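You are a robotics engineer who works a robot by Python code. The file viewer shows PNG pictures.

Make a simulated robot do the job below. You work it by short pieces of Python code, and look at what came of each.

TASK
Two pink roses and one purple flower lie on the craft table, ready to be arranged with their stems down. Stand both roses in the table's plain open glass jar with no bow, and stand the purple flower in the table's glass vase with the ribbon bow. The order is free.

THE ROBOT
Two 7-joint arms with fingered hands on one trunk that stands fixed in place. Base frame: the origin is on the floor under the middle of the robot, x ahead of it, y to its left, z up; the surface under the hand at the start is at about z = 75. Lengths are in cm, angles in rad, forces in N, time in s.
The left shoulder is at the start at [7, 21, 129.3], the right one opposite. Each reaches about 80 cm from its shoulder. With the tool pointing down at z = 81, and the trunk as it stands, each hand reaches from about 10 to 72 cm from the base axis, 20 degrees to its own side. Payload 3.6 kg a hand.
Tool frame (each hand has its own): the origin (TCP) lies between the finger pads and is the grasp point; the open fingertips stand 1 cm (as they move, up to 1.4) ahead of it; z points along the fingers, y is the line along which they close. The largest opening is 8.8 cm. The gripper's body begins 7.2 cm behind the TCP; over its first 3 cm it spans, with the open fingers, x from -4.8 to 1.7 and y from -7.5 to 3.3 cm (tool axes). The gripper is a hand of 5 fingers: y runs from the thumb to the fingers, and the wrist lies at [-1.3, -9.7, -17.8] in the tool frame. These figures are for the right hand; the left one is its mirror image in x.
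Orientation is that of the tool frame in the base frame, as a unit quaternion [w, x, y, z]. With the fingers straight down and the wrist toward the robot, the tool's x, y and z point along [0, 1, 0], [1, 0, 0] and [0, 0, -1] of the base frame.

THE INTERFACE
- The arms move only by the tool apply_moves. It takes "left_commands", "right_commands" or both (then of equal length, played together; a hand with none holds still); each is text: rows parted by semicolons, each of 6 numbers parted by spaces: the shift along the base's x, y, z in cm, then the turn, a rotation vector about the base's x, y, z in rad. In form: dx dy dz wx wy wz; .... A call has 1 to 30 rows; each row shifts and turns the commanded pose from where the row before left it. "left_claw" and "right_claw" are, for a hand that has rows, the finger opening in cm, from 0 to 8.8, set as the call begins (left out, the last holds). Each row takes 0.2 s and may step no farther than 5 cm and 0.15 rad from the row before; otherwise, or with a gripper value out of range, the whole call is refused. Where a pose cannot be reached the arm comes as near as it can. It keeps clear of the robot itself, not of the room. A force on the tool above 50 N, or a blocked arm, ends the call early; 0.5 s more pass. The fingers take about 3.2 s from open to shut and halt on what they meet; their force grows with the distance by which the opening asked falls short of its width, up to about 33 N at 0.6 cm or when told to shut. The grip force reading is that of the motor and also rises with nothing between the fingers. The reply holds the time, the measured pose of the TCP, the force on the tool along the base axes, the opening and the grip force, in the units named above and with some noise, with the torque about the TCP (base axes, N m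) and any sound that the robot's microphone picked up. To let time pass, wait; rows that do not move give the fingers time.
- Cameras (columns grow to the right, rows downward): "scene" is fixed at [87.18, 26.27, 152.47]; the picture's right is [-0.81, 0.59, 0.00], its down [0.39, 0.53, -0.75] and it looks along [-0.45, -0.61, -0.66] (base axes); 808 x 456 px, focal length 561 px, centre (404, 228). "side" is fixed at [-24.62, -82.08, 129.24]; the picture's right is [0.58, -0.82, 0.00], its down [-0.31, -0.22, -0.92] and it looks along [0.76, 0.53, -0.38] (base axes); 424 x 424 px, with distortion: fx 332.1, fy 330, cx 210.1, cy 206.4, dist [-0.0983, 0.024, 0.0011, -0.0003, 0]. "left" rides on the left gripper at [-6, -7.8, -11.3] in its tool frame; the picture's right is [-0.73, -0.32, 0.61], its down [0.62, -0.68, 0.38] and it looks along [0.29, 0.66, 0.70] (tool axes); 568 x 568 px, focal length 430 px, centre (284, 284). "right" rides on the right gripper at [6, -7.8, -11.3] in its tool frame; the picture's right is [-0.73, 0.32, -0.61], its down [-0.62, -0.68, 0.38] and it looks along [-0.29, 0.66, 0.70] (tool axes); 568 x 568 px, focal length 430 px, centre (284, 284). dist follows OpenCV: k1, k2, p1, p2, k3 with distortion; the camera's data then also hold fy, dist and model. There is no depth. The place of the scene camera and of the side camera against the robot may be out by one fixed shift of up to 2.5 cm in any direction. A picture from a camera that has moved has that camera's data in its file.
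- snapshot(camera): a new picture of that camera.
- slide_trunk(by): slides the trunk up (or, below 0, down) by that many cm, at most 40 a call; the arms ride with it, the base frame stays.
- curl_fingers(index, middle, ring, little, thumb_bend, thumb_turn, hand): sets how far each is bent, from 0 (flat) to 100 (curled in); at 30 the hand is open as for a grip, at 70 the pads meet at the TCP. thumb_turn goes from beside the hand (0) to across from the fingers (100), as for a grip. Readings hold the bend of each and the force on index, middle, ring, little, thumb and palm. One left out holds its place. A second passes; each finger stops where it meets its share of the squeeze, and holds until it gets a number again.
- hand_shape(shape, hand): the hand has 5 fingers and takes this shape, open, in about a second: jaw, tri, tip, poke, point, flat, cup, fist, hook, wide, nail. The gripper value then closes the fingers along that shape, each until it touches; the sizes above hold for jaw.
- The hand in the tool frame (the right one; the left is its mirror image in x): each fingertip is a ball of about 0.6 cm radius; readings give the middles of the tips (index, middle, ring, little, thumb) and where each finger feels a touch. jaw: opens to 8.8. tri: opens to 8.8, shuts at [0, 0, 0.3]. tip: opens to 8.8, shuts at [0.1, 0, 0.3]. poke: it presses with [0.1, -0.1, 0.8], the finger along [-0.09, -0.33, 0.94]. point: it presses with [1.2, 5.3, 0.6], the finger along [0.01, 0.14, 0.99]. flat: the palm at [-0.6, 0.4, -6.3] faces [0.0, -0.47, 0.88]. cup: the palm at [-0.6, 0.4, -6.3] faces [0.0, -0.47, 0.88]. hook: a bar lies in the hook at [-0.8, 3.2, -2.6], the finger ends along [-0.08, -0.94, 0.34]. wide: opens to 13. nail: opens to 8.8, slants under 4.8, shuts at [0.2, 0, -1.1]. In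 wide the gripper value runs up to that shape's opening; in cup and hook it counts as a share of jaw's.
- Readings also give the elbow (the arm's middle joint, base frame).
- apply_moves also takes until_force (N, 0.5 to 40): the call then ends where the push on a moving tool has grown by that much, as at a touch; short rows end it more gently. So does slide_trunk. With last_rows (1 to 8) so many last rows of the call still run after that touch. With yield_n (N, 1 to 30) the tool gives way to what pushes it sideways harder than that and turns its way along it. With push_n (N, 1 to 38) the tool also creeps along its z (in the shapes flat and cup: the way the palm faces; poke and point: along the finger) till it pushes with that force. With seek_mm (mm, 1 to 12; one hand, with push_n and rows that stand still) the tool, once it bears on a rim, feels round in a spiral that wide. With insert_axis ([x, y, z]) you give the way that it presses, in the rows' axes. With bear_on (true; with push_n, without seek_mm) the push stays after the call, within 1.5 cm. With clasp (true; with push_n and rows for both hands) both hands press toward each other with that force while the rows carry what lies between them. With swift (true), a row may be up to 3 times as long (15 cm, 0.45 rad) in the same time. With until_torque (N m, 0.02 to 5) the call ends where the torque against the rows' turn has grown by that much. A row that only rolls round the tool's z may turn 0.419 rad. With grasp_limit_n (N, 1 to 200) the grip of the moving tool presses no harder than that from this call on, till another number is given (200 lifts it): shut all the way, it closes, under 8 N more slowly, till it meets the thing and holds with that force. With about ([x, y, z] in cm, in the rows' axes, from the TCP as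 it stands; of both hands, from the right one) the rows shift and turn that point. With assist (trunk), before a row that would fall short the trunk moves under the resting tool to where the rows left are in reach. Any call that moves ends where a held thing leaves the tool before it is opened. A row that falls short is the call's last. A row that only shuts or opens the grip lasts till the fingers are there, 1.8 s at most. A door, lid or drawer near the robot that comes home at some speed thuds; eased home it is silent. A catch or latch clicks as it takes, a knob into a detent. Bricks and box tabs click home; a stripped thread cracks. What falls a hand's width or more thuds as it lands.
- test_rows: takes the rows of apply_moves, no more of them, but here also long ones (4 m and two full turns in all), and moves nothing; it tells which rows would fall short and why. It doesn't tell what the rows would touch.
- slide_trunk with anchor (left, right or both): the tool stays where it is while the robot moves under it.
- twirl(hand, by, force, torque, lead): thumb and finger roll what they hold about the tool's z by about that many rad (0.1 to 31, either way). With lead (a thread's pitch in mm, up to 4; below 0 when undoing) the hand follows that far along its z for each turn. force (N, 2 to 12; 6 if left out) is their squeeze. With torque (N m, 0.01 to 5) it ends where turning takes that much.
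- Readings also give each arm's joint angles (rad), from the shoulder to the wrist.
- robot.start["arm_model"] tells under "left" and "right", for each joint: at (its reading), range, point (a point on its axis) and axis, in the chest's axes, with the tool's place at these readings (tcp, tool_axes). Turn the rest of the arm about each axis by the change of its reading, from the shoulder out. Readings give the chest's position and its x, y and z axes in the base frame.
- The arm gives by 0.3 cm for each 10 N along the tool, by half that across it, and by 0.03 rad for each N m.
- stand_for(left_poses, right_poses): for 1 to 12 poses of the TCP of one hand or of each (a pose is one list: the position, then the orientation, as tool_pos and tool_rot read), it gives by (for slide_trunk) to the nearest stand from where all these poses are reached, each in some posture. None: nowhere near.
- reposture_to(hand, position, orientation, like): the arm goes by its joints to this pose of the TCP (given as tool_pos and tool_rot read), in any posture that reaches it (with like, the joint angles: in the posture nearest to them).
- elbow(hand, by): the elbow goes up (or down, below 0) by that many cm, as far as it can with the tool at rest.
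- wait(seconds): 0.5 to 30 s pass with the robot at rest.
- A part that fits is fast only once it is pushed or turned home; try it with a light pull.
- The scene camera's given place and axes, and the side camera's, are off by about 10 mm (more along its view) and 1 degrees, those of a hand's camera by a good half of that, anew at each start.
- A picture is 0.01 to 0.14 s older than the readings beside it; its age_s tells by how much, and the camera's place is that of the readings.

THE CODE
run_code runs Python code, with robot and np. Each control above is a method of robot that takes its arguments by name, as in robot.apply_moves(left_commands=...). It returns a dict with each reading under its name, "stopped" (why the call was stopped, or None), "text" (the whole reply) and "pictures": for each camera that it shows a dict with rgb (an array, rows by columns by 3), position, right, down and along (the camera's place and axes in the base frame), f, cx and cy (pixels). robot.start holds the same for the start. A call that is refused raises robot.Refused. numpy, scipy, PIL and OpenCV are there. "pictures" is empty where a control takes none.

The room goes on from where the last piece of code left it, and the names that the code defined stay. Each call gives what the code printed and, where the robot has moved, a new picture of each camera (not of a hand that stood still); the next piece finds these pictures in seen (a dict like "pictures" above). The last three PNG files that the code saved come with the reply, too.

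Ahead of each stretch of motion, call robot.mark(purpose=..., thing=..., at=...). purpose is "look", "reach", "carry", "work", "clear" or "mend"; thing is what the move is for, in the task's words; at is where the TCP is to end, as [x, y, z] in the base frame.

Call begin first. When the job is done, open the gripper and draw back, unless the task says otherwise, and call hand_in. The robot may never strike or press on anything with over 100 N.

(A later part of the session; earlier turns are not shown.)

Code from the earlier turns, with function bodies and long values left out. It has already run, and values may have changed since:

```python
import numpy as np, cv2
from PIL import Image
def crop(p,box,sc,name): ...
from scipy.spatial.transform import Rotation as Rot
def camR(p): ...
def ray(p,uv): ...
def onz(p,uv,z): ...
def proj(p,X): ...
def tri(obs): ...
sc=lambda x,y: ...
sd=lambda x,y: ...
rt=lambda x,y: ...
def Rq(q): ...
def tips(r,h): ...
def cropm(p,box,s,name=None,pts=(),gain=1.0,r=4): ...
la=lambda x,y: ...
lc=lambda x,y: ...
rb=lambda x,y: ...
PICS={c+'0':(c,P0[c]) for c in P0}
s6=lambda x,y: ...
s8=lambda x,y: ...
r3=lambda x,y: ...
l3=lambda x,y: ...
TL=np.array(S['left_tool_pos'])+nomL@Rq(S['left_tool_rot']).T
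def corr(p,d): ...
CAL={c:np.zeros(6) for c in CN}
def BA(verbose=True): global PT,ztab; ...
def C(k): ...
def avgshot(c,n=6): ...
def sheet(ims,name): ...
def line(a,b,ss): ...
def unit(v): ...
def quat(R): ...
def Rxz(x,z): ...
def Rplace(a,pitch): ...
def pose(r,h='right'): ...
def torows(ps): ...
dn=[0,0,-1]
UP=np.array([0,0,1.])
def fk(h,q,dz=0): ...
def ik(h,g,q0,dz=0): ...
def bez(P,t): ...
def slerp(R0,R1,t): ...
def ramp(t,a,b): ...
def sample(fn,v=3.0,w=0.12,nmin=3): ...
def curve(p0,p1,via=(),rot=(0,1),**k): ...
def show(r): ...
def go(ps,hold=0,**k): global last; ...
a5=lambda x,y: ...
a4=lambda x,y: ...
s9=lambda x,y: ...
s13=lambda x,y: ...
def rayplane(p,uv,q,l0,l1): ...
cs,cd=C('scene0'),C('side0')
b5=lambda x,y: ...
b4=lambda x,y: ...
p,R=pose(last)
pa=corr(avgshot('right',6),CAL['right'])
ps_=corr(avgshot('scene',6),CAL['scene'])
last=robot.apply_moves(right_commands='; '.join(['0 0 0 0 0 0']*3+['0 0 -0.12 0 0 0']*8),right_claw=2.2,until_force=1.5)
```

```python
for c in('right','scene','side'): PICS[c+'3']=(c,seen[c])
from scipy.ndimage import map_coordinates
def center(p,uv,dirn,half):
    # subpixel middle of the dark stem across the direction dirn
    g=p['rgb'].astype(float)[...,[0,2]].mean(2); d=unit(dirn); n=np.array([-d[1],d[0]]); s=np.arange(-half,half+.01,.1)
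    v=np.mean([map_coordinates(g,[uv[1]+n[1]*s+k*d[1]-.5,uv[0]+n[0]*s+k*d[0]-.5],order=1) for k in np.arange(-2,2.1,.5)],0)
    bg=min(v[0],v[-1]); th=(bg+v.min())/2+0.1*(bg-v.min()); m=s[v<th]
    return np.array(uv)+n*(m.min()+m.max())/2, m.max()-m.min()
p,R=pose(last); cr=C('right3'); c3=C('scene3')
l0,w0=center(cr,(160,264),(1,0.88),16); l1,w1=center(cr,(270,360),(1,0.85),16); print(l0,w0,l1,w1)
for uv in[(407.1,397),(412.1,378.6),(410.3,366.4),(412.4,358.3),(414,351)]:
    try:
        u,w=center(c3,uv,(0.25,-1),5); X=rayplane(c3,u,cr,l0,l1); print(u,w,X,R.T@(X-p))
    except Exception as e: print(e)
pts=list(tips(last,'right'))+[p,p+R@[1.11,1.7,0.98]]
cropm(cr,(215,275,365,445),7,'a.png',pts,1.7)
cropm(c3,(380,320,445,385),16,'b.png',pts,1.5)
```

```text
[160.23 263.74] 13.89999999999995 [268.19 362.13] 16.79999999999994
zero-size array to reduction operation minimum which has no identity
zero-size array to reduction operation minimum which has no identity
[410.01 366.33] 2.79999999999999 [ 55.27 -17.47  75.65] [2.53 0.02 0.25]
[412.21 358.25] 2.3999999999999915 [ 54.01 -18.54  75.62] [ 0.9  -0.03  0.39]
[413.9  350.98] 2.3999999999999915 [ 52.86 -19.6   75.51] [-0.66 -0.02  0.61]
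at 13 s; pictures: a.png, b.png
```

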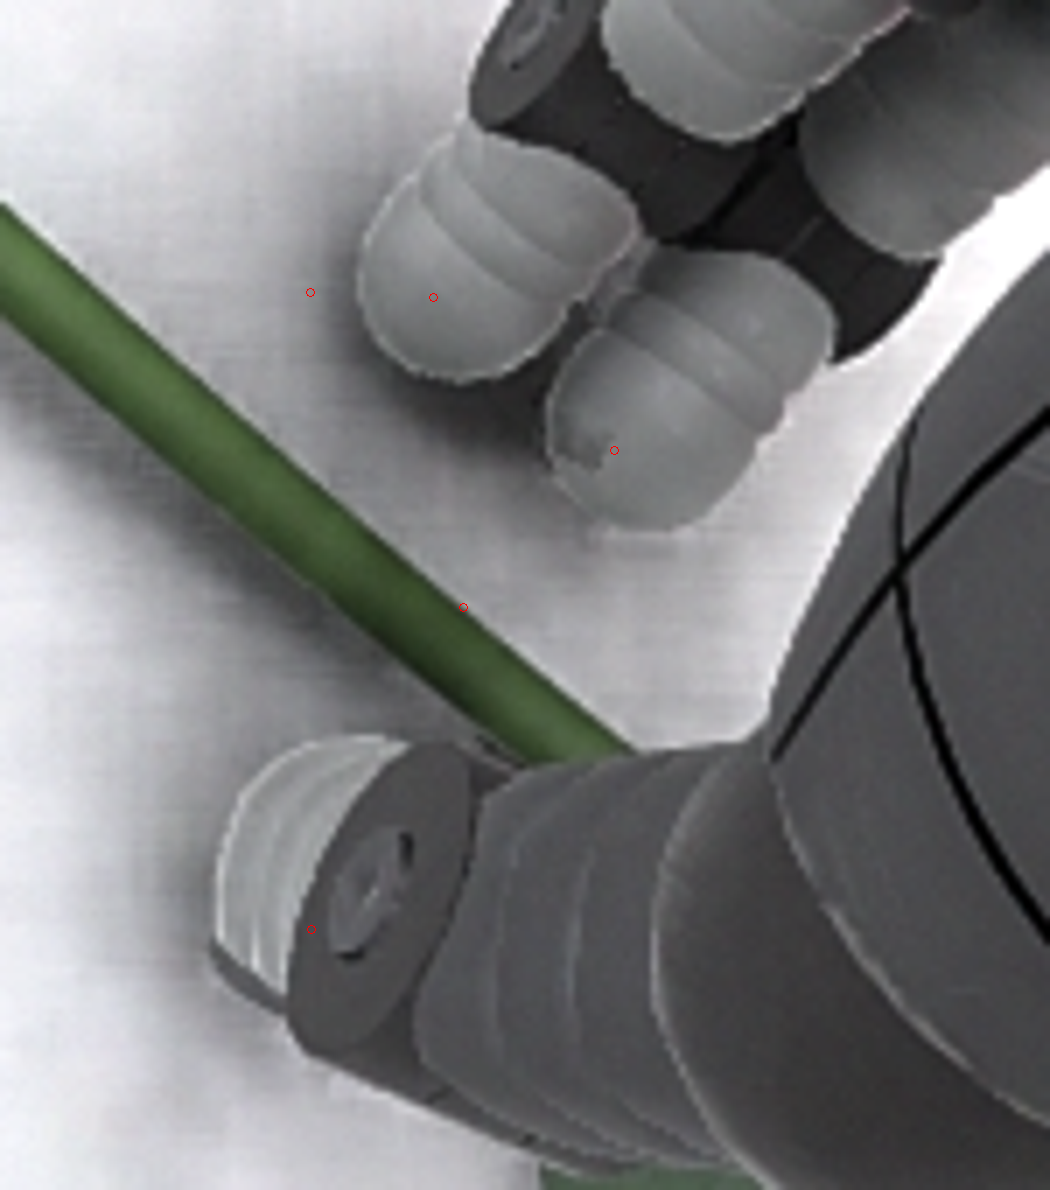

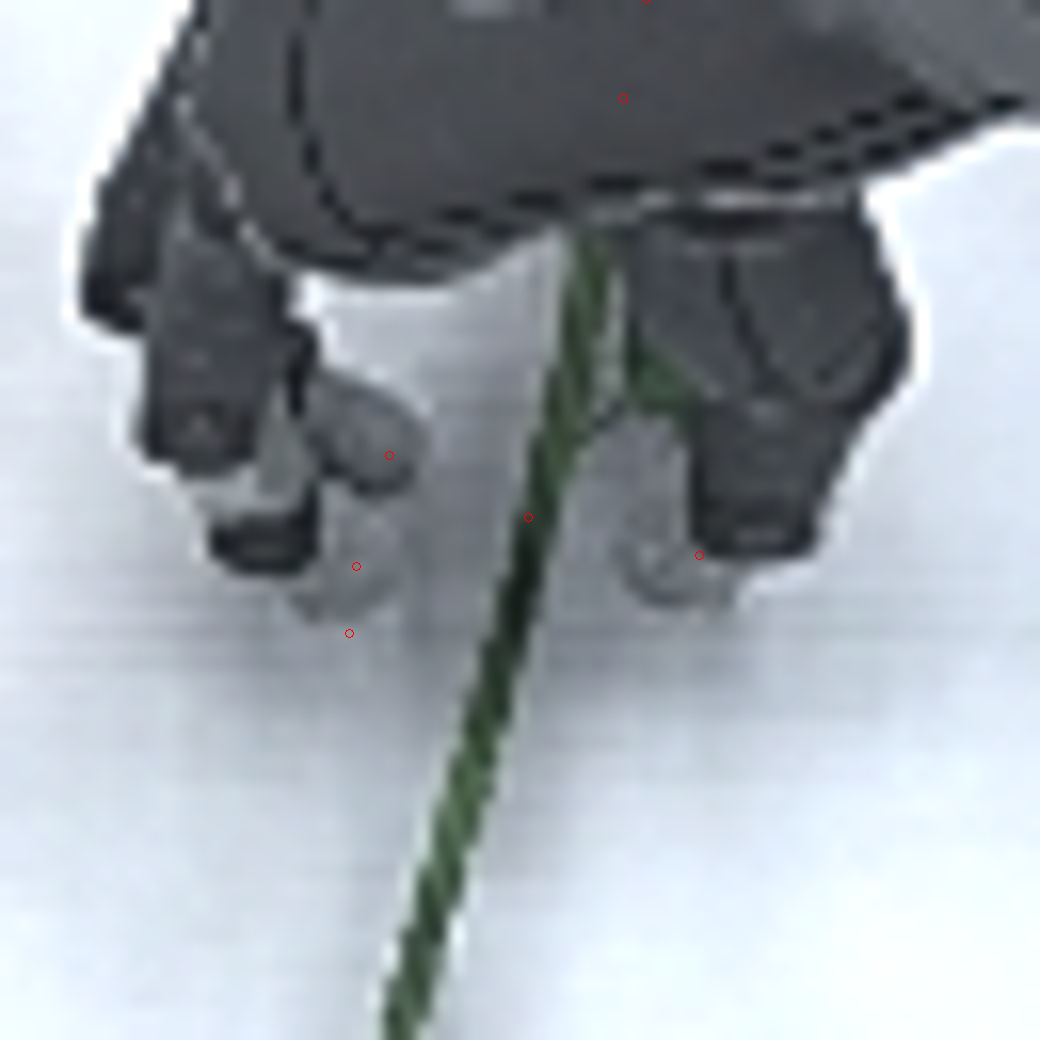

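```python
robot.mark(purpose='mend',thing='pink rose',at=[float(v) for v in last['right_tool_pos']])
last=robot.apply_moves(right_commands='0 0 0 0 0 0; 0 0 0 0 0 0',right_claw=0,grasp_limit_n=6); show(last)
```

```text
stopped: None
clock: 14.8
left_tool_pos: [53.42, -10.73, 117.59]
right_tool_pos: [53.4, -19.12, 76.09]
right_tool_rot: [0.012, 0.932, 0.359, -0.033]
right_wrist_force: [-0.3, 0.8, 0.7]
right_mean force: [0.16, -0.04, 0.79]
right_moment: [0.01, 0.02, 0.0]
right_grip_width: 0.17
right_finger_force: 6.1
right_shape: tri
right_bend: [70.0, 71.0, 99.0, 100.0, 67.0, 100.0]
right_finger forces: [2.8, 1.6, 0.0, 0.1, 4.7, 0.0]
right_fingertips: [[0.77, 0.3, 0.39], [-0.75, 0.3, 0.29], [-1.96, -0.54, -5.15], [-2.97, -0.69, -5.57], [-0.04, -0.85, 0.15]]
right_touch: [[0.68, -0.16, 0.41], [-0.78, -0.07, 0.36], -, -, [0.04, -0.47, 0.42]]
right_joint angles: [1.1, 0.316, -2.068, 1.126, 0.702, -1.178, 2.194]
right_elbow: [32.95, -28.03, 114.55]
right joints allow a turn about the tool's z of: [0.698, -2.269]
trunk travel left (down, up): [-82.8, 11.2]
chest position: [0.36, 0.04, 129.31]
at 15 s; pictures: scene, right, side
```

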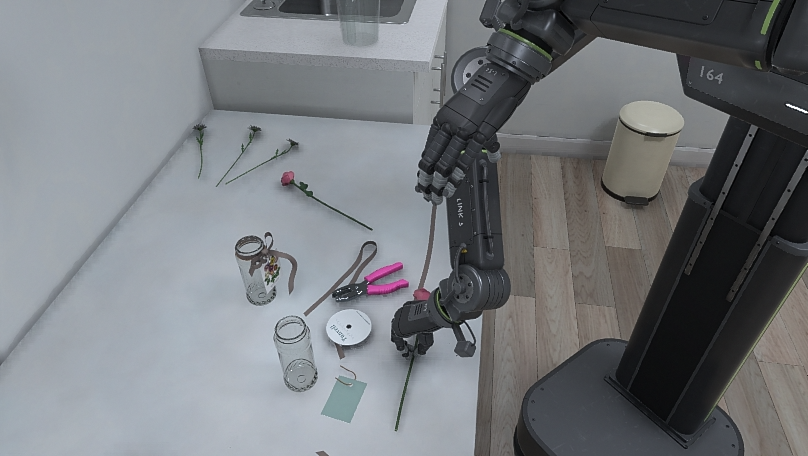

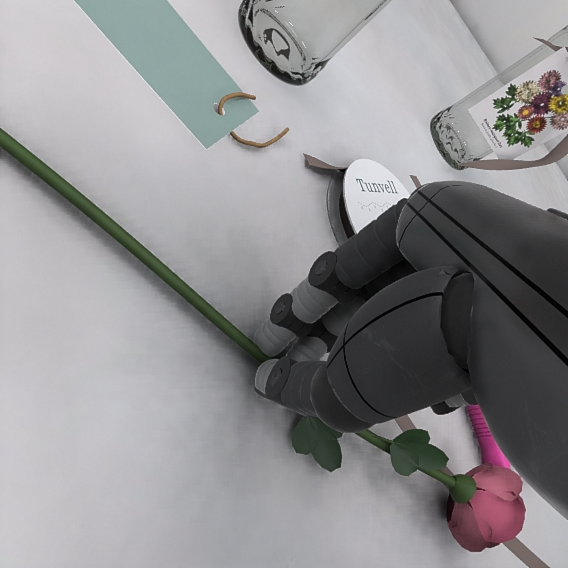

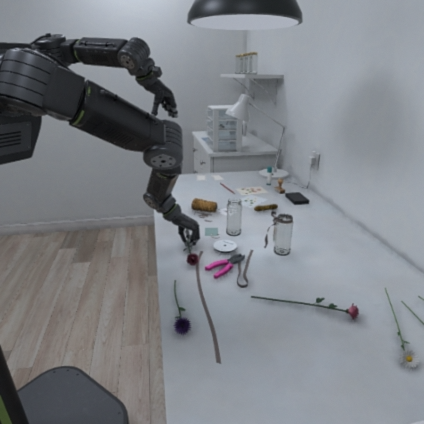

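```python
def cur(c): return corr(seen[c],CAL[c])
JAR=np.array([70.46,-26.37,88.05]); VASE=np.array([67.65,-46.62,88.05])
cl=C('left0'); c0=C('right0')
print('mouth',[round(np.linalg.norm(onz(cl,la(*u),88.05)-JAR),2) for u in[(1033,375),(1180,243),(1281,320),(1130,445)]],'body',[round(np.linalg.norm((onz(cl,la(*u),75.6)-JAR)[:2]),2) for u in[(1406,590),(1265,712),(1150,650)]])
print('vase mouth',[round(np.linalg.norm(onz(c0,rb(*u),88.05)-VASE),2) for u in[(1216,890),(1265,847),(1364,950),(1315,1000)]],[round(np.linalg.norm((onz(c0,rb(*u),75.6)-VASE)[:2]),2) for u in[(976,1130),(1080,1232)]])
p,R=pose(last)
endA=R.T@(onz(cur('scene'),(396,431),75.22)-p); headA=R.T@(np.array([44.81,-27.65,77.2])-p); print(endA,headA)
def placeR(end_t,a,pitch,side=0):
    # turn so that the line from the grip to the stem end has the wanted lean
    R0=Rplace(a,pitch); want=unit(R0[:,0]+np.tan(np.radians(side))*R0[:,1]); have=unit(R0@(end_t-[0,-.25,.4])); ax=np.cross(have,want)
    return Rot.from_rotvec(unit(ax)*np.arcsin(np.linalg.norm(ax))).as_matrix()@R0, want
def carry(p0,end_t,E1,R1):
    p1=E1-R1@end_t
    return curve(p0,(p1,R1),via=[p0[0]+[0,0,14],p1+unit([*(p0[0]-p1)[:2],0])*8+[0,0,3]],rot=(0.03,0.95),v=2.6,w=0.11)
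RA,ax=placeR(endA,-25,12); hd=unit([np.cos(np.radians(-25)),np.sin(np.radians(-25)),0])
E1=JAR+0.4*hd-ax*3.5
ps=carry((p+UP*4,R),endA,E1,RA)
LT=np.vstack([TL,[[45.6,-16.7,129],[43.7,-9.5,135]]])
for q,Q in ps:
    e=q+Q@endA; w=q+Q@[-1.3,-9.7,-17.8]
    print(q,'end',e,round(np.linalg.norm((e-JAR)[:2]),1),'wrist',w,round(np.linalg.norm(LT-w,axis=1).min(),1),'head',round(np.linalg.norm(LT-q-Q@headA,axis=1).min(),1))
print(robot.test_rows(right_commands=torows([(p,R)]+ps))['text'])
```

```text
mouth [np.float64(2.3), np.float64(2.36), np.float64(2.13), np.float64(2.19)] body [np.float64(2.68), np.float64(2.68), np.float64(2.78)]
vase mouth [np.float64(2.29), np.float64(2.35), np.float64(2.35), np.float64(2.23)] [np.float64(2.66), np.float64(2.65)]
[13.82 -0.04 -0.1 ] [-12.14   0.56  -0.26]
[ 53.4  -19.12  80.09] end [63.6  -9.84 79.22] 17.9 wrist [ 46.87 -11.98  97.95] 19.6 head 40.2
[ 53.42 -19.13  80.94] end [63.62 -9.85 80.07] 17.9 wrist [ 46.89 -11.98  98.8 ] 18.8 head 39.4
[ 53.54 -19.18  82.64] end [63.46 -9.62 81.55] 18.2 wrist [ 46.72 -11.74 100.27] 17.3 head 37.8
[ 53.94 -19.35  85.15] end [63.15 -9.18 83.47] 18.7 wrist [ 46.38 -11.25 102.17] 15.4 head 35.4
[ 54.49 -19.58  87.31] end [62.89 -8.85 84.97] 19.1 wrist [ 46.09 -10.9  103.64] 14.0 head 33.3
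[ 55.11 -19.83  89.18] end [62.67 -8.68 86.12] 19.3 wrist [ 45.84 -10.69 104.77] 13.0 head 31.6
[ 55.78 -20.12  90.85] end [62.48 -8.65 87.03] 19.4 wrist [ 45.61 -10.63 105.65] 12.2 head 30.1
[ 56.49 -20.41  92.37] end [62.33 -8.76 87.78] 19.4 wrist [ 45.41 -10.71 106.36] 11.5 head 28.9
[ 57.24 -20.73  93.78] end [62.2  -9.01 88.39] 19.2 wrist [ 45.25 -10.94 106.94] 11.0 head 27.4
[ 58.02 -21.05  95.09] end [62.11 -9.4  88.89] 18.9 wrist [ 45.12 -11.32 107.4 ] 10.6 head 26.0
[ 58.82 -21.39  96.32] end [62.07 -9.93 89.31] 18.5 wrist [ 45.04 -11.85 107.79] 10.3 head 24.7
[ 59.66 -21.74  97.48] end [ 62.09 -10.59  89.67] 17.9 wrist [ 45.01 -12.51 108.11] 10.1 head 23.6
[ 60.52 -22.1   98.56] end [ 62.18 -11.39  89.98] 17.1 wrist [ 45.06 -13.32 108.38] 10.0 head 22.7
[ 61.41 -22.47  99.59] end [ 62.34 -12.32  90.26] 16.2 wrist [ 45.18 -14.26 108.62] 10.1 head 21.9
[ 62.34 -22.86 100.56] end [ 62.58 -13.37  90.51] 15.2 wrist [ 45.39 -15.32 108.83] 10.2 head 21.3
[ 63.29 -23.26 101.46] end [ 62.93 -14.53  90.75] 14.0 wrist [ 45.7  -16.51 109.04] 10.6 head 20.9
[ 64.29 -23.67 102.3 ] end [ 63.38 -15.8   90.98] 12.7 wrist [ 46.11 -17.81 109.23] 11.1 head 20.6
[ 65.32 -24.11 103.08] end [ 63.95 -17.18  91.2 ] 11.3 wrist [ 46.65 -19.22 109.42] 11.8 head 20.5
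[ 66.41 -24.56 103.79] end [ 64.66 -18.64  91.42] 9.7 wrist [ 47.33 -20.72 109.61] 12.7 head 20.5
[ 67.56 -25.04 104.42] end [ 65.51 -20.19  91.64] 7.9 wrist [ 48.17 -22.32 109.8 ] 13.9 head 20.7
[ 68.8  -25.56 104.94] end [ 66.55 -21.83  91.82] 6.0 wrist [ 49.18 -24.   109.96] 15.2 head 21.1
[ 70.16 -26.13 105.32] end [ 67.8  -23.55  91.95] 3.9 wrist [ 50.41 -25.77 110.07] 16.8 head 21.6
[ 71.74 -26.79 105.48] end [ 69.36 -25.39  91.94] 1.5 wrist [ 51.97 -27.65 110.03] 18.8 head 22.3
[ 73.08 -27.35 105.31] end [ 70.73 -26.53  91.72] 0.3 wrist [ 53.33 -28.83 109.81] 19.8 head 23.3
[ 73.84 -27.67 105.07] end [ 71.48 -26.85  91.47] 1.1 wrist [ 54.08 -29.14 109.56] 20.0 head 24.0
every row is in reach
right fingertips at the last pose, as now bent (base frame): [[74.1, -27.6, 104.3], [74.3, -27.6, 105.8], [69.2, -26.2, 108.0], [68.9, -26.2, 109.0], [73.6, -28.6, 105.1]]
at 15 s; pictures: scene, side
```

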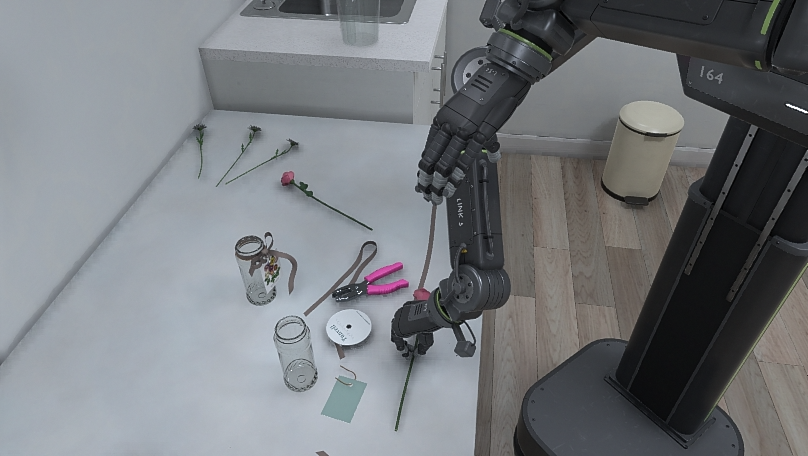

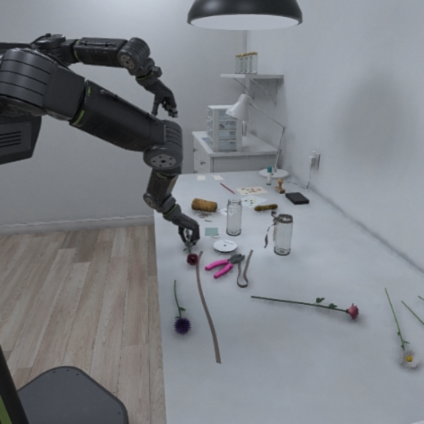

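```python
RA,ax=placeR(endA,-25,10); E1=JAR+0.4*hd-ax*3.5; p1=E1-RA@endA
def held(r): f=r['right_finger forces']; return f[4]>1.5 and f[0]+f[1]>1.5
def pathA(p0): return curve(p0,(p1,RA),via=[p0[0]+[-1,-10,13],p1+[-9,-2,3]],rot=(0.03,0.95),v=2.6,w=0.11)
ps=pathA((p+UP*4,R))
print(len(ps),'wrist clearance',min(np.linalg.norm(LT-(q+Q@[-1.3,-9.7,-17.8]),axis=1).min() for q,Q in ps),[(round(np.linalg.norm((q+Q@endA-JAR)[:2]),1),round((q+Q@endA)[2],1)) for q,Q in ps[::2]])
assert all(np.linalg.norm((q+Q@endA-JAR)[:2])>8 or (q+Q@endA)[2]>90.5 for q,Q in ps)
robot.mark(purpose='carry',thing='pink rose',at=[float(v) for v in p1])
go(curve(pose(last),(p+UP*4,R),v=1.4))
if held(last): go(pathA(pose(last)))
```

```text
26 wrist clearance 13.023179333308976 [(np.float64(17.9), np.float64(79.2)), (np.float64(16.8), np.float64(81.1)), (np.float64(15.9), np.float64(84.1)), (np.float64(15.4), np.float64(86.2)), (np.float64(15.0), np.float64(87.6)), (np.float64(14.4), np.float64(88.6)), (np.float64(13.5), np.float64(89.3)), (np.float64(12.3), np.float64(89.9)), (np.float64(10.6), np.float64(90.5)), (np.float64(8.6), np.float64(91.0)), (np.float64(6.2), np.float64(91.5)), (np.float64(3.2), np.float64(91.9)), (np.float64(0.6), np.float64(91.7))]
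stopped: stopped in row 4 (right hand): the held thing left the tool; the commanded pose is now the measured one
clock: 16.1
left_tool_pos: [53.42, -10.75, 117.59]
right_tool_pos: [53.3, -19.13, 79.36]
right_tool_rot: [0.013, 0.933, 0.359, -0.032]
right_wrist_force: [1.0, 0.1, 0.2]
right_moment: [0.03, -0.01, 0.02]
right_grip_width: 0.03
right_finger_force: 2.9
right_shape: tri
right_bend: [71.0, 72.0, 100.0, 100.0, 68.0, 100.0]
right_finger forces: [0.0, 0.0, 0.1, 0.0, 0.0, 0.1]
right_fingertips: [[0.67, 0.07, 0.28], [-0.77, 0.09, 0.19], [-2.15, -0.32, -5.51], [-3.1, -0.48, -5.95], [-0.05, -0.5, 0.05]]
right_joint angles: [1.162, 0.379, -2.047, 1.267, 0.707, -1.253, 2.197]
right_elbow: [33.55, -29.95, 116.52]
right joints allow a turn about the tool's z of: [0.873, -2.618]
trunk travel left (down, up): [-82.8, 11.2]
chest position: [0.36, 0.02, 129.31]
stopped in row 4 (right hand): the held thing left the tool; the commanded pose is now the measured one
at 16 s; pictures: scene, right, side
```

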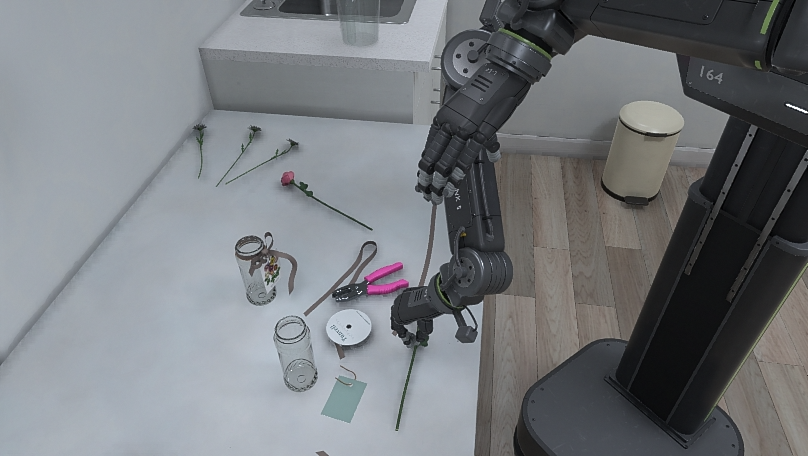

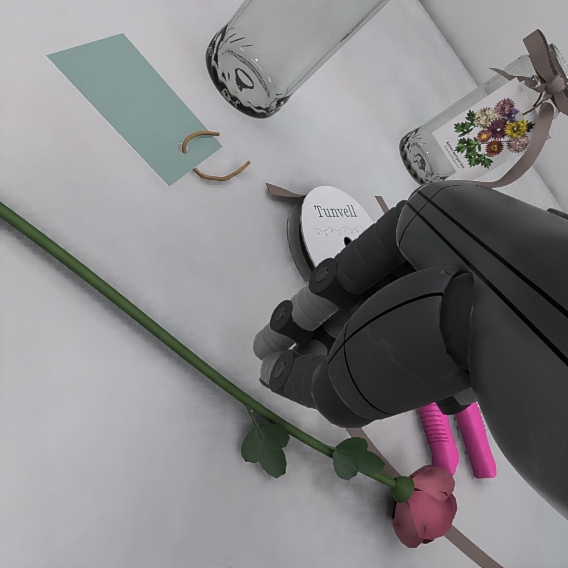

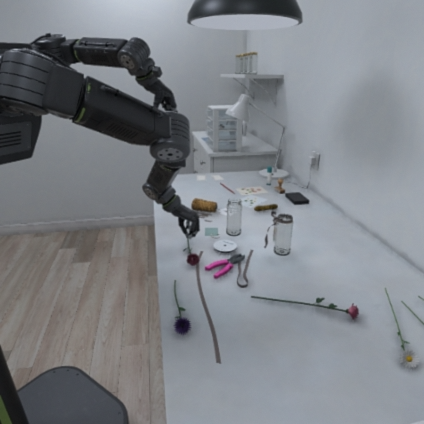

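```python
cr=cur('right'); c4=cur('scene'); p,R=pose(last)
ls=[center(cr,u,(1,0.75),14) for u in[(150,326),(200,366),(240,395)]]; print(ls)
for l in ls: print(onz(cr,l[0],75.62))
for uv in[(411,366.4),(413.2,358.3),(415,351)]:
    u,w=center(c4,uv,(0.25,-1),5); print(u,w,onz(c4,u,75.62),rayplane(c4,u,cr,ls[0][0],ls[2][0]))
s0,s1=onz(cr,ls[0][0],75.6),onz(cr,ls[2][0],75.64); d=unit([*(s0-s1)[:2],0]); print(d)
Rn=Rxz(d,dn); c=s1+d*((np.array([53.5,-19.0,75.6])-s1)@d); print(c,Rn)
tgt=np.array([*(c-0.2*d)[:2],76.6])
robot.mark(purpose='mend',thing='pink rose',at=[float(v) for v in tgt])
last=robot.hand_shape(shape='nail',hand='right'); print(last['right_fingertips'])
ps=curve(pose(last),(tgt+[0,0,0.6],Rn),v=0.25)
go(ps,right_claw=1.6,hold=2)
```

```text
[(array([150.27, 325.64]), np.float64(11.699999999999958)), (array([200.3, 365.6]), np.float64(11.199999999999958)), (array([239.7, 395.4]), np.float64(10.79999999999996))]
[ 56.2  -16.52  75.62]
[ 54.3  -18.2   75.62]
[ 52.72 -19.67  75.62]
[411.05 366.41] 2.6999999999999904 [ 55.13 -17.37  75.62] [ 55.22 -17.25  75.84]
[413.1  358.28] 2.79999999999999 [ 53.9  -18.44  75.62] [ 54.03 -18.27  75.92]
[414.71 350.93] 2.9999999999999893 [ 52.79 -19.46  75.62] [ 52.91 -19.3   75.89]
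[0.74 0.67 0.  ]
[ 53.48 -18.98  75.64] [[ 0.74  0.67  0.  ]
 [ 0.67 -0.74  0.  ]
 [ 0.    0.   -1.  ]]
[[0.0, 4.73, 0.37], [-0.81, -0.36, -3.81], [-2.1, -0.49, -4.88], [-3.07, -0.77, -5.47], [0.0, -4.81, 0.2]]
stopped: None
clock: 19.9
left_tool_pos: [53.43, -10.74, 117.59]
right_tool_pos: [53.44, -19.17, 77.13]
right_tool_rot: [0.002, 0.935, 0.356, 0.001]
right_wrist_force: [-0.7, 0.0, 0.0]
right_mean force: [-0.15, -0.14, 0.12]
right_moment: [-0.02, -0.02, -0.02]
right_grip_width: 1.61
right_finger_force: 0.1
right_shape: nail
right_bend: [72.0, 93.0, 95.0, 96.0, 50.0, 100.0]
right_finger forces: [0.1, 0.0, 0.0, 0.0, 0.1, 0.1]
right_fingertips: [[0.22, 1.43, -1.0], [-0.73, -0.36, -3.94], [-2.11, -0.52, -4.6], [-3.07, -0.67, -5.23], [0.23, -1.53, -1.08]]
right_joint angles: [1.107, 0.379, -2.042, 1.225, 0.625, -1.182, 2.272]
right_elbow: [32.73, -29.98, 115.12]
right joints allow a turn about the tool's z of: [1.047, -2.443]
trunk travel left (down, up): [-82.8, 11.2]
chest position: [0.37, 0.03, 129.31]
at 20 s; pictures: scene, right, side
```

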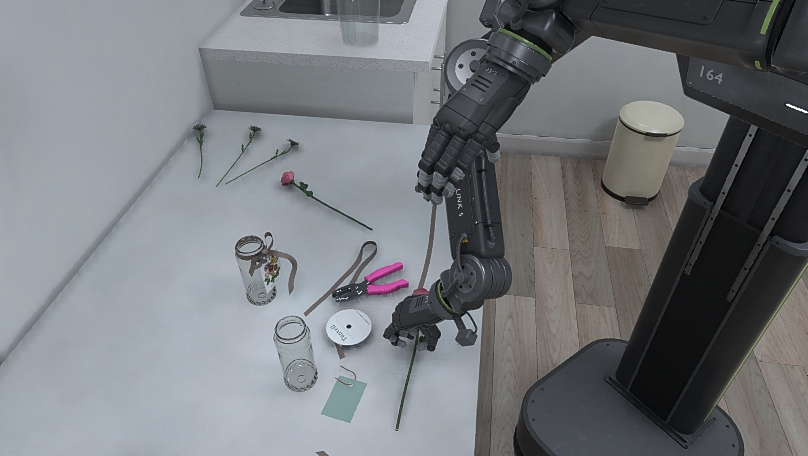

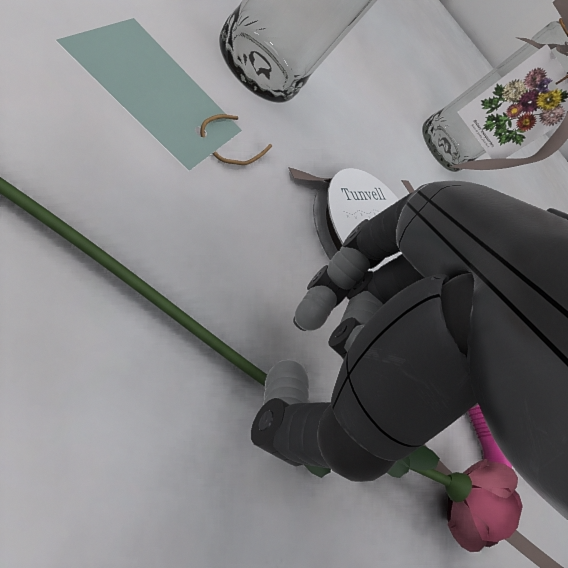

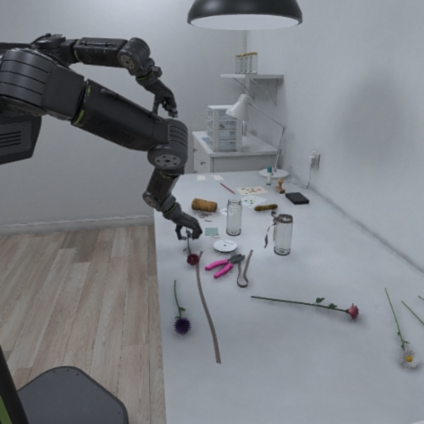

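```python
cr=corr(avgshot('right',6),CAL['right']); c5=corr(avgshot('scene',6),CAL['scene']); d5=corr(avgshot('side',6),CAL['side']); p,R=pose(last)
ls=[center(cr,u,(1,0.77),15) for u in[(150,293),(200,332),(240,362)]]; print(ls)
for uv in[(407,381),(409,374),(411,366.4),(412,362),(413.2,358.3),(414,354),(415,351)]:
    u,w=center(c5,uv,(0.25,-1),5); X=rayplane(c5,u,cr,ls[0][0],ls[2][0]); print(u,w,X,R.T@(X-p))
pts=list(tips(last,'right')[[0,4]])+[PT[k] for k in('t_tag1','t_tag2','t_tag3','t_tag4','cord1')]
cropm(cr,(130,100,430,490),4,'a.png',pts,1.7)
sheet([cropm(c5,(380,315,445,370),12,None,pts,1.5),cropm(d5,(170,215,210,250),18,None,pts,1.5)],'b.png')
```

```text
[(array([149.6 , 293.52]), np.float64(12.499999999999954)), (array([199.85, 332.2 ]), np.float64(12.299999999999956)), (array([238.63, 363.78]), np.float64(15.899999999999944))]
[407.39 381.1 ] 2.79999999999999 [ 57.26 -15.51  75.61] [ 5.28 -0.2   1.52]
[409.15 374.04] 2.6999999999999904 [ 56.22 -16.43  75.55] [ 3.9  -0.2   1.58]
[411.05 366.41] 2.6999999999999904 [ 55.08 -17.44  75.5 ] [ 2.37 -0.21  1.63]
[412.15 362.04] 2.6999999999999904 [ 54.41 -18.03  75.47] [ 1.48 -0.21  1.66]
[413.05 358.26] 2.6999999999999904 [ 53.82 -18.56  75.43] [ 0.69 -0.21  1.7 ]
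[414.05 354.01] 2.6999999999999904 [ 53.15 -19.17  75.37] [-0.22 -0.2   1.76]
[414.71 350.93] 2.5999999999999908 [ 52.65 -19.64  75.31] [-0.9  -0.18  1.82]
at 20 s; pictures: a.png, b.png
```

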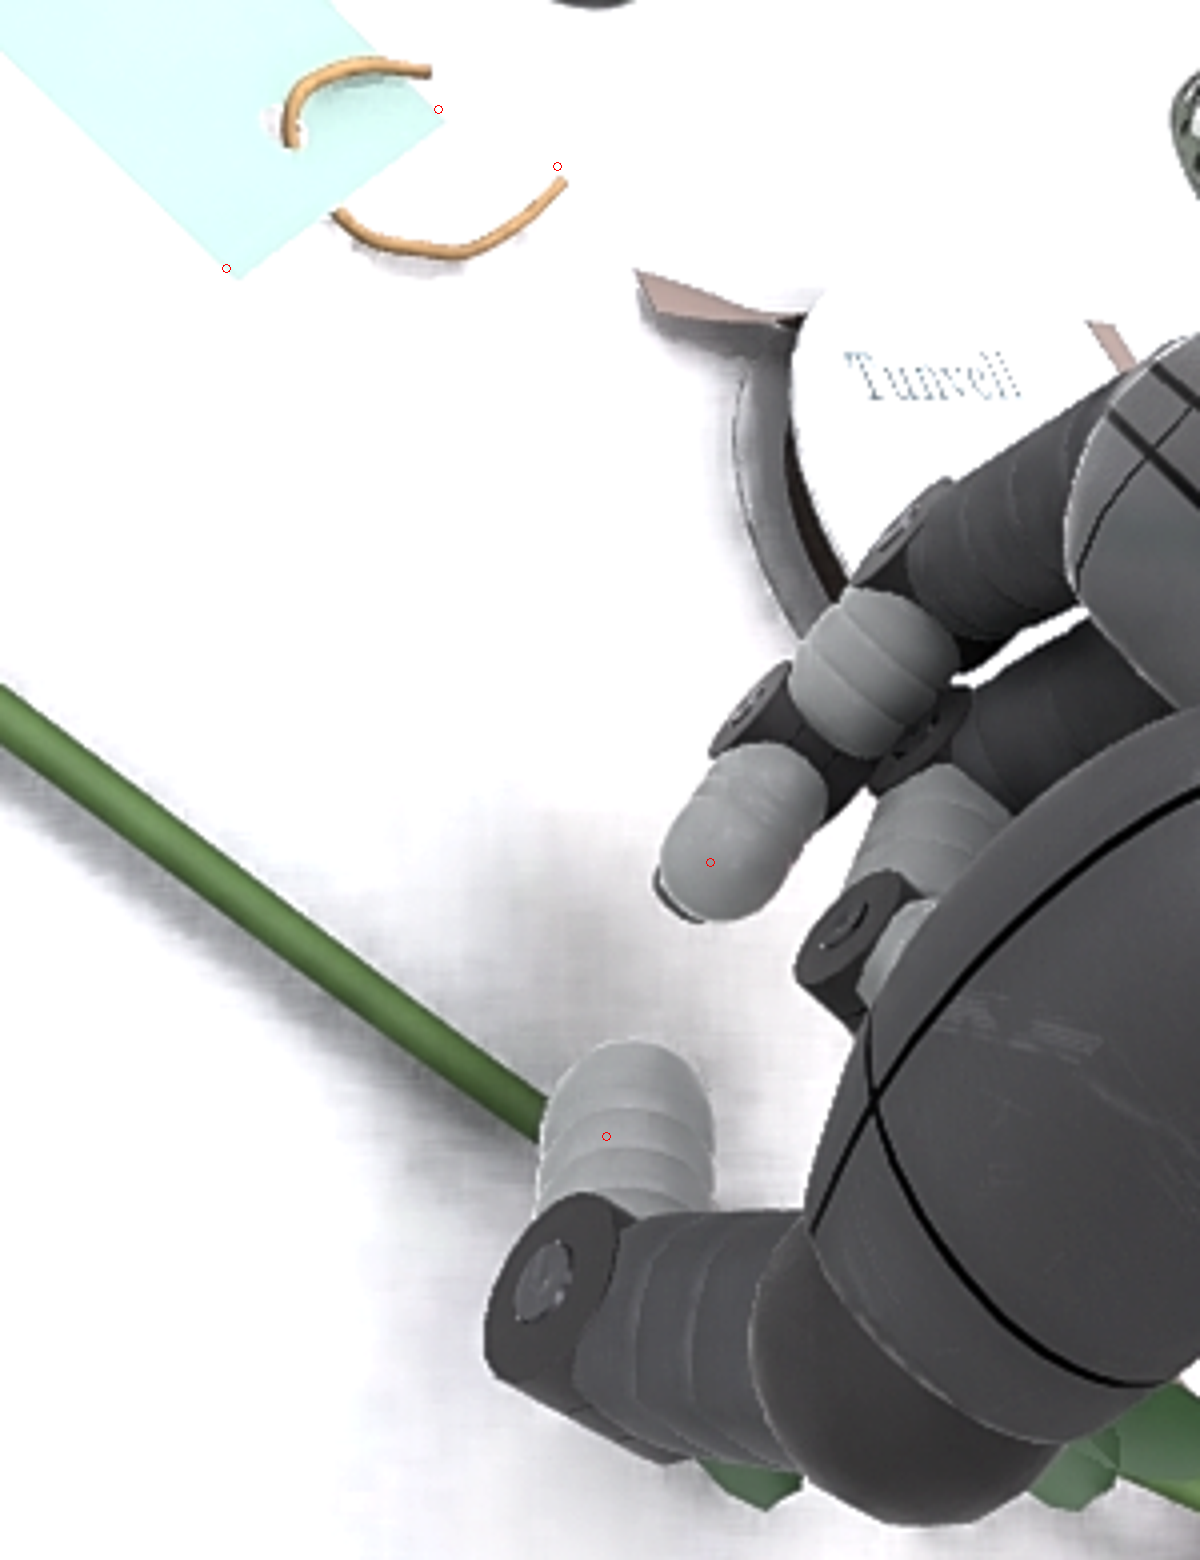

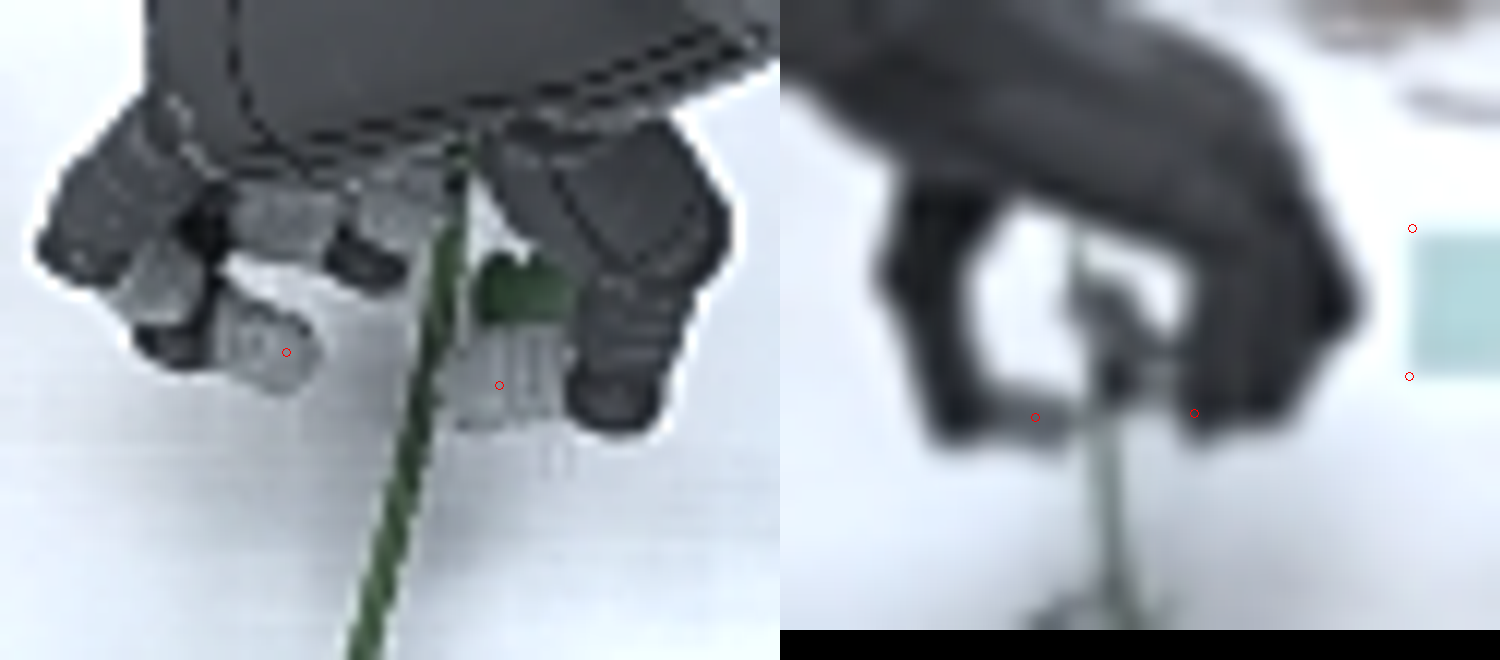

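```python
p,R=pose(last); tgt=p-0.17*R[:,1]; tgt[2]=74.78
robot.mark(purpose='mend',thing='pink rose',at=[float(v) for v in tgt])
go(curve((p,R),(tgt,Rn),v=0.45),until_force=2.0)
last=robot.apply_moves(right_commands='0 0 0 0 0 0; 0 0 0 0 0 0',right_claw=0,grasp_limit_n=5); show(last)
```

```text
stopped: None
clock: 21.9
left_tool_pos: [53.43, -10.74, 117.59]
right_tool_pos: [53.23, -19.15, 74.66]
right_tool_rot: [-0.004, 0.933, 0.36, -0.002]
right_wrist_force: [0.7, -0.4, 0.0]
right_moment: [0.0, -0.03, 0.0]
right_grip_width: 1.61
right_finger_force: 0.0
right_shape: nail
right_bend: [72.0, 93.0, 95.0, 96.0, 50.0, 100.0]
right_finger forces: [0.1, 0.0, 0.0, 0.1, 0.0, 0.0]
right_fingertips: [[0.22, 1.43, -1.0], [-0.73, -0.36, -3.94], [-2.11, -0.52, -4.6], [-3.07, -0.67, -5.23], [0.23, -1.53, -1.08]]
right_joint angles: [1.052, 0.342, -2.035, 1.126, 0.614, -1.122, 2.251]
right_elbow: [32.4, -28.82, 113.34]
right joints allow a turn about the tool's z of: [0.873, -2.269]
trunk travel left (down, up): [-82.8, 11.2]
chest position: [0.37, 0.03, 129.31]
stopped: None
clock: 23.8
left_tool_pos: [53.42, -10.74, 117.59]
right_tool_pos: [53.24, -19.16, 74.69]
right_tool_rot: [-0.004, 0.933, 0.36, 0.0]
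right_wrist_force: [-0.1, -0.7, 1.1]
right_mean force: [0.07, 0.02, 0.28]
right_moment: [-0.05, 0.03, -0.01]
right_grip_width: 0.05
right_finger_force: 4.9
right_shape: nail
right_bend: [76.0, 98.0, 99.0, 100.0, 51.0, 100.0]
right_finger forces: [3.2, 0.0, 0.0, 0.1, 3.5, 0.1]
right_fingertips: [[0.32, 0.41, -1.07], [-0.72, -0.28, -4.61], [-2.14, -0.64, -5.15], [-2.96, -0.67, -5.64], [0.21, -0.87, -1.23]]
right_touch: [[0.42, 0.01, -0.9], -, -, -, [0.27, -0.28, -0.88]]
right_joint angles: [1.052, 0.342, -2.035, 1.127, 0.614, -1.124, 2.253]
right_elbow: [32.22, -28.93, 113.77]
right joints allow a turn about the tool's z of: [0.873, -2.269]
trunk travel left (down, up): [-82.8, 11.2]
chest position: [0.35, 0.03, 129.31]
at 24 s; pictures: scene, right, side
```

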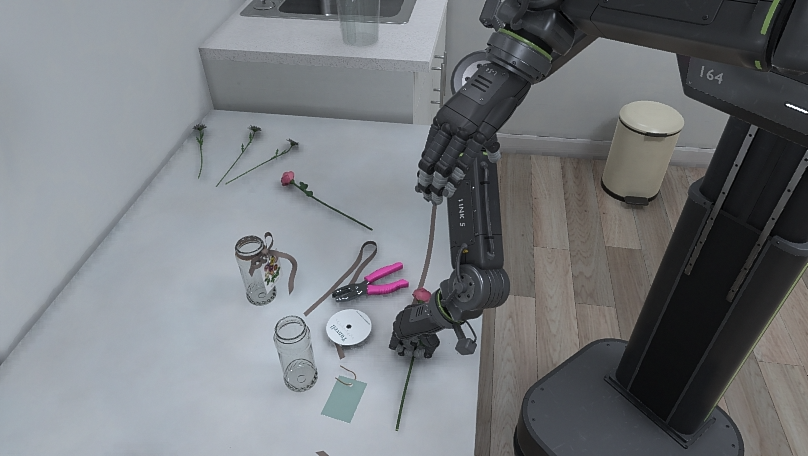

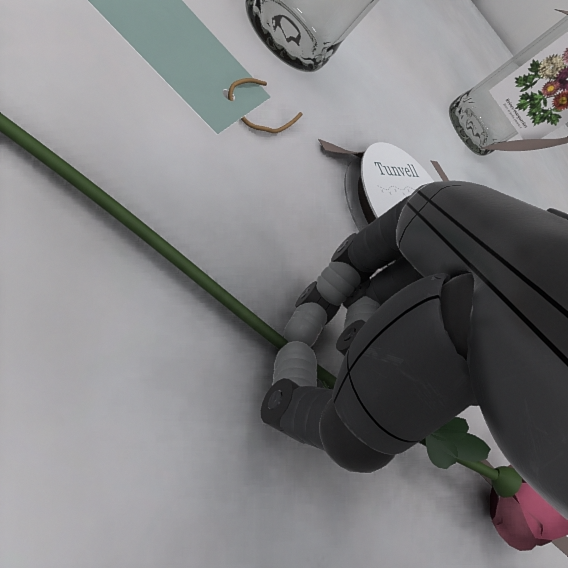

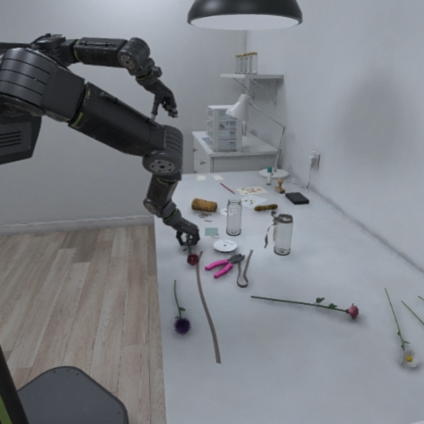

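```python
p,R=pose(last); endA=R.T@(onz(cur('scene'),(397.3,431),75.22)-p); print(endA)
picG=seen['right']
robot.mark(purpose='carry',thing='pink rose',at=[float(v) for v in p1])
last=robot.apply_moves(right_commands='; '.join(['0 0 0.8 0 0 0']*5)); show(last)
```

```text
[13.9  -0.14 -0.49]
stopped: None
clock: 25.4
left_tool_pos: [53.44, -10.75, 117.59]
right_tool_pos: [53.2, -19.14, 78.72]
right_tool_rot: [-0.005, 0.933, 0.36, -0.001]
right_wrist_force: [-0.7, 0.7, 0.7]
right_moment: [0.04, 0.0, 0.01]
right_grip_width: 0.01
right_finger_force: 4.9
right_shape: nail
right_bend: [76.0, 99.0, 100.0, 100.0, 51.0, 100.0]
right_finger forces: [4.3, 0.0, 0.0, 0.0, 4.4, 0.0]
right_fingertips: [[0.28, 0.36, -0.96], [-0.77, -0.25, -4.7], [-2.16, -0.44, -5.42], [-3.08, -0.47, -5.89], [0.21, -0.87, -1.23]]
right_touch: [[0.1, -0.06, -0.74], -, -, -, [0.09, -0.38, -0.82]]
right_joint angles: [1.148, 0.414, -2.039, 1.307, 0.644, -1.211, 2.262]
right_elbow: [32.77, -31.07, 115.91]
right joints allow a turn about the tool's z of: [1.047, -2.618]
trunk travel left (down, up): [-82.8, 11.2]
chest position: [0.35, -0.12, 129.13]
at 26 s; pictures: scene, right, side
```

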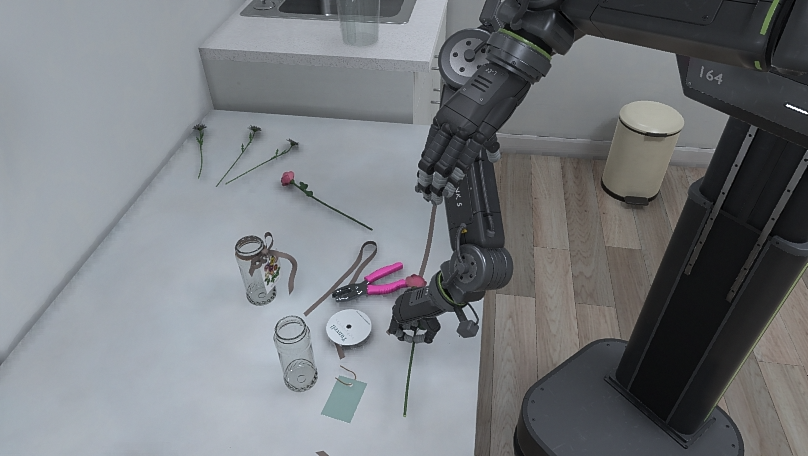

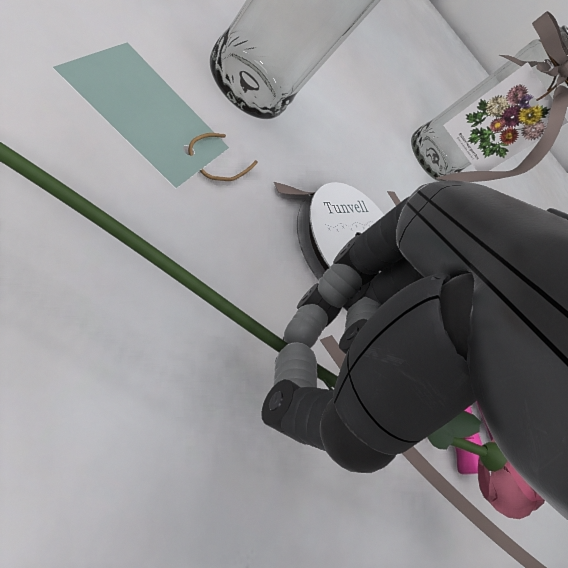

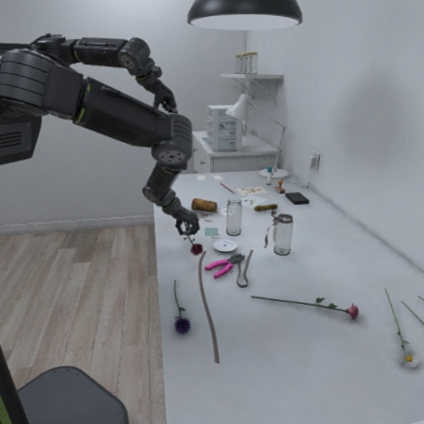

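```python
u0=center(seen['right'],(30,171),(1,0.7),20)
last=robot.wait(seconds=1.5); print(last['right_finger forces'],last['right_fingertips'],last.get('right_touch'))
pr=robot.snapshot(camera='right')['pictures']['right']; print(u0,center(pr,(30,171),(1,0.7),20))
def onsphere(pic,uv,c,r,near):
    o,d=ray(pic,uv); b=(c-o)@d; h=np.sqrt(max(r*r-np.linalg.norm(o+b*d-c)**2,0)); return min([o+(b-h)*d,o+(b+h)*d],key=lambda X:np.linalg.norm(X-near))
p,R=pose(last); GP=np.array([0.15,-0.22,-0.78])
X=onsphere(cur('scene'),(405,416),p+R@GP,13.7,p+R@endA); print(X,R.T@(X-p))
print(R.T@(tri([(cur('scene'),(415,281)),(cur('side'),(197,248.5))])[0]-p))
```

```text
[3.6, 0.0, 0.0, 0.0, 5.2, 0.0] [[0.23, 0.32, -1.03], [-0.77, -0.25, -4.7], [-2.16, -0.44, -5.42], [-3.08, -0.47, -5.89], [0.26, -0.85, -1.06]] [[0.04, -0.12, -0.65], None, None, None, [0.08, -0.34, -0.58]]
(array([ 29.97, 171.04]), np.float64(16.10000000000023)) (array([ 19.74, 185.66]), np.float64(0.8000000000000114))
[62.57 -8.93 79.63] [13.81 -1.31 -0.86]
[-11.52   1.9   -2.05]
at 29 s; pictures: scene, side
```

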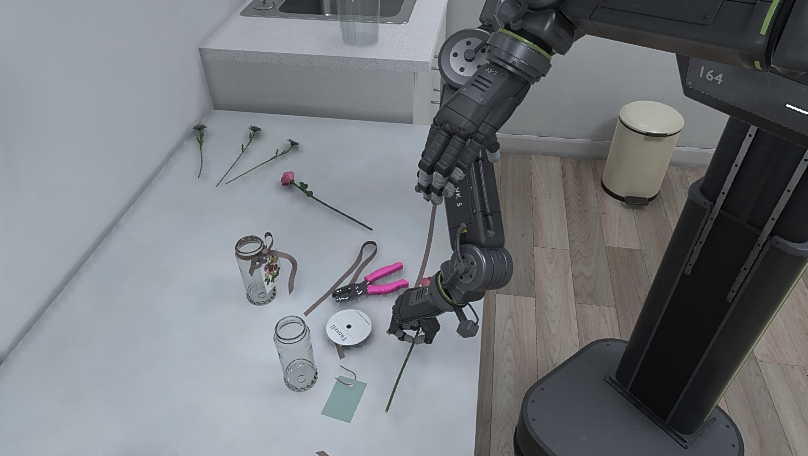

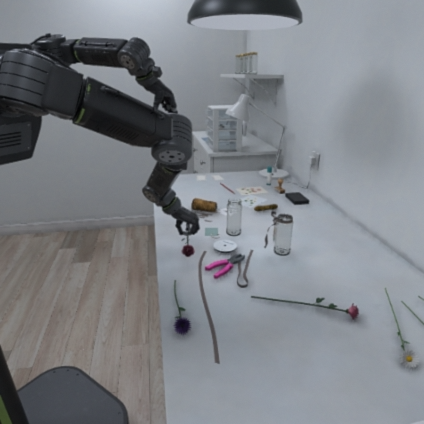

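```python
Image.fromarray(pr['rgb']).save('a.png')
last=robot.wait(seconds=0.5); print(last['clock'],last['stopped'],last['right_finger forces'],last['right_fingertips'],last.get('right_touch'))
pr2=robot.snapshot(camera='right')['pictures']['right']; Image.fromarray(pr2['rgb']).save('b.png')
```

```text
32.0 None [4.0, 0.0, 0.1, 0.0, 4.2, 0.1] [[0.32, 0.4, -1.0], [-0.77, -0.25, -4.7], [-2.16, -0.44, -5.42], [-3.08, -0.47, -5.89], [0.21, -0.8, -1.24]] [[0.09, -0.01, -0.59], None, None, None, [0.11, -0.42, -0.68]]
at 32 s; pictures: scene, side, a.png, b.png
```

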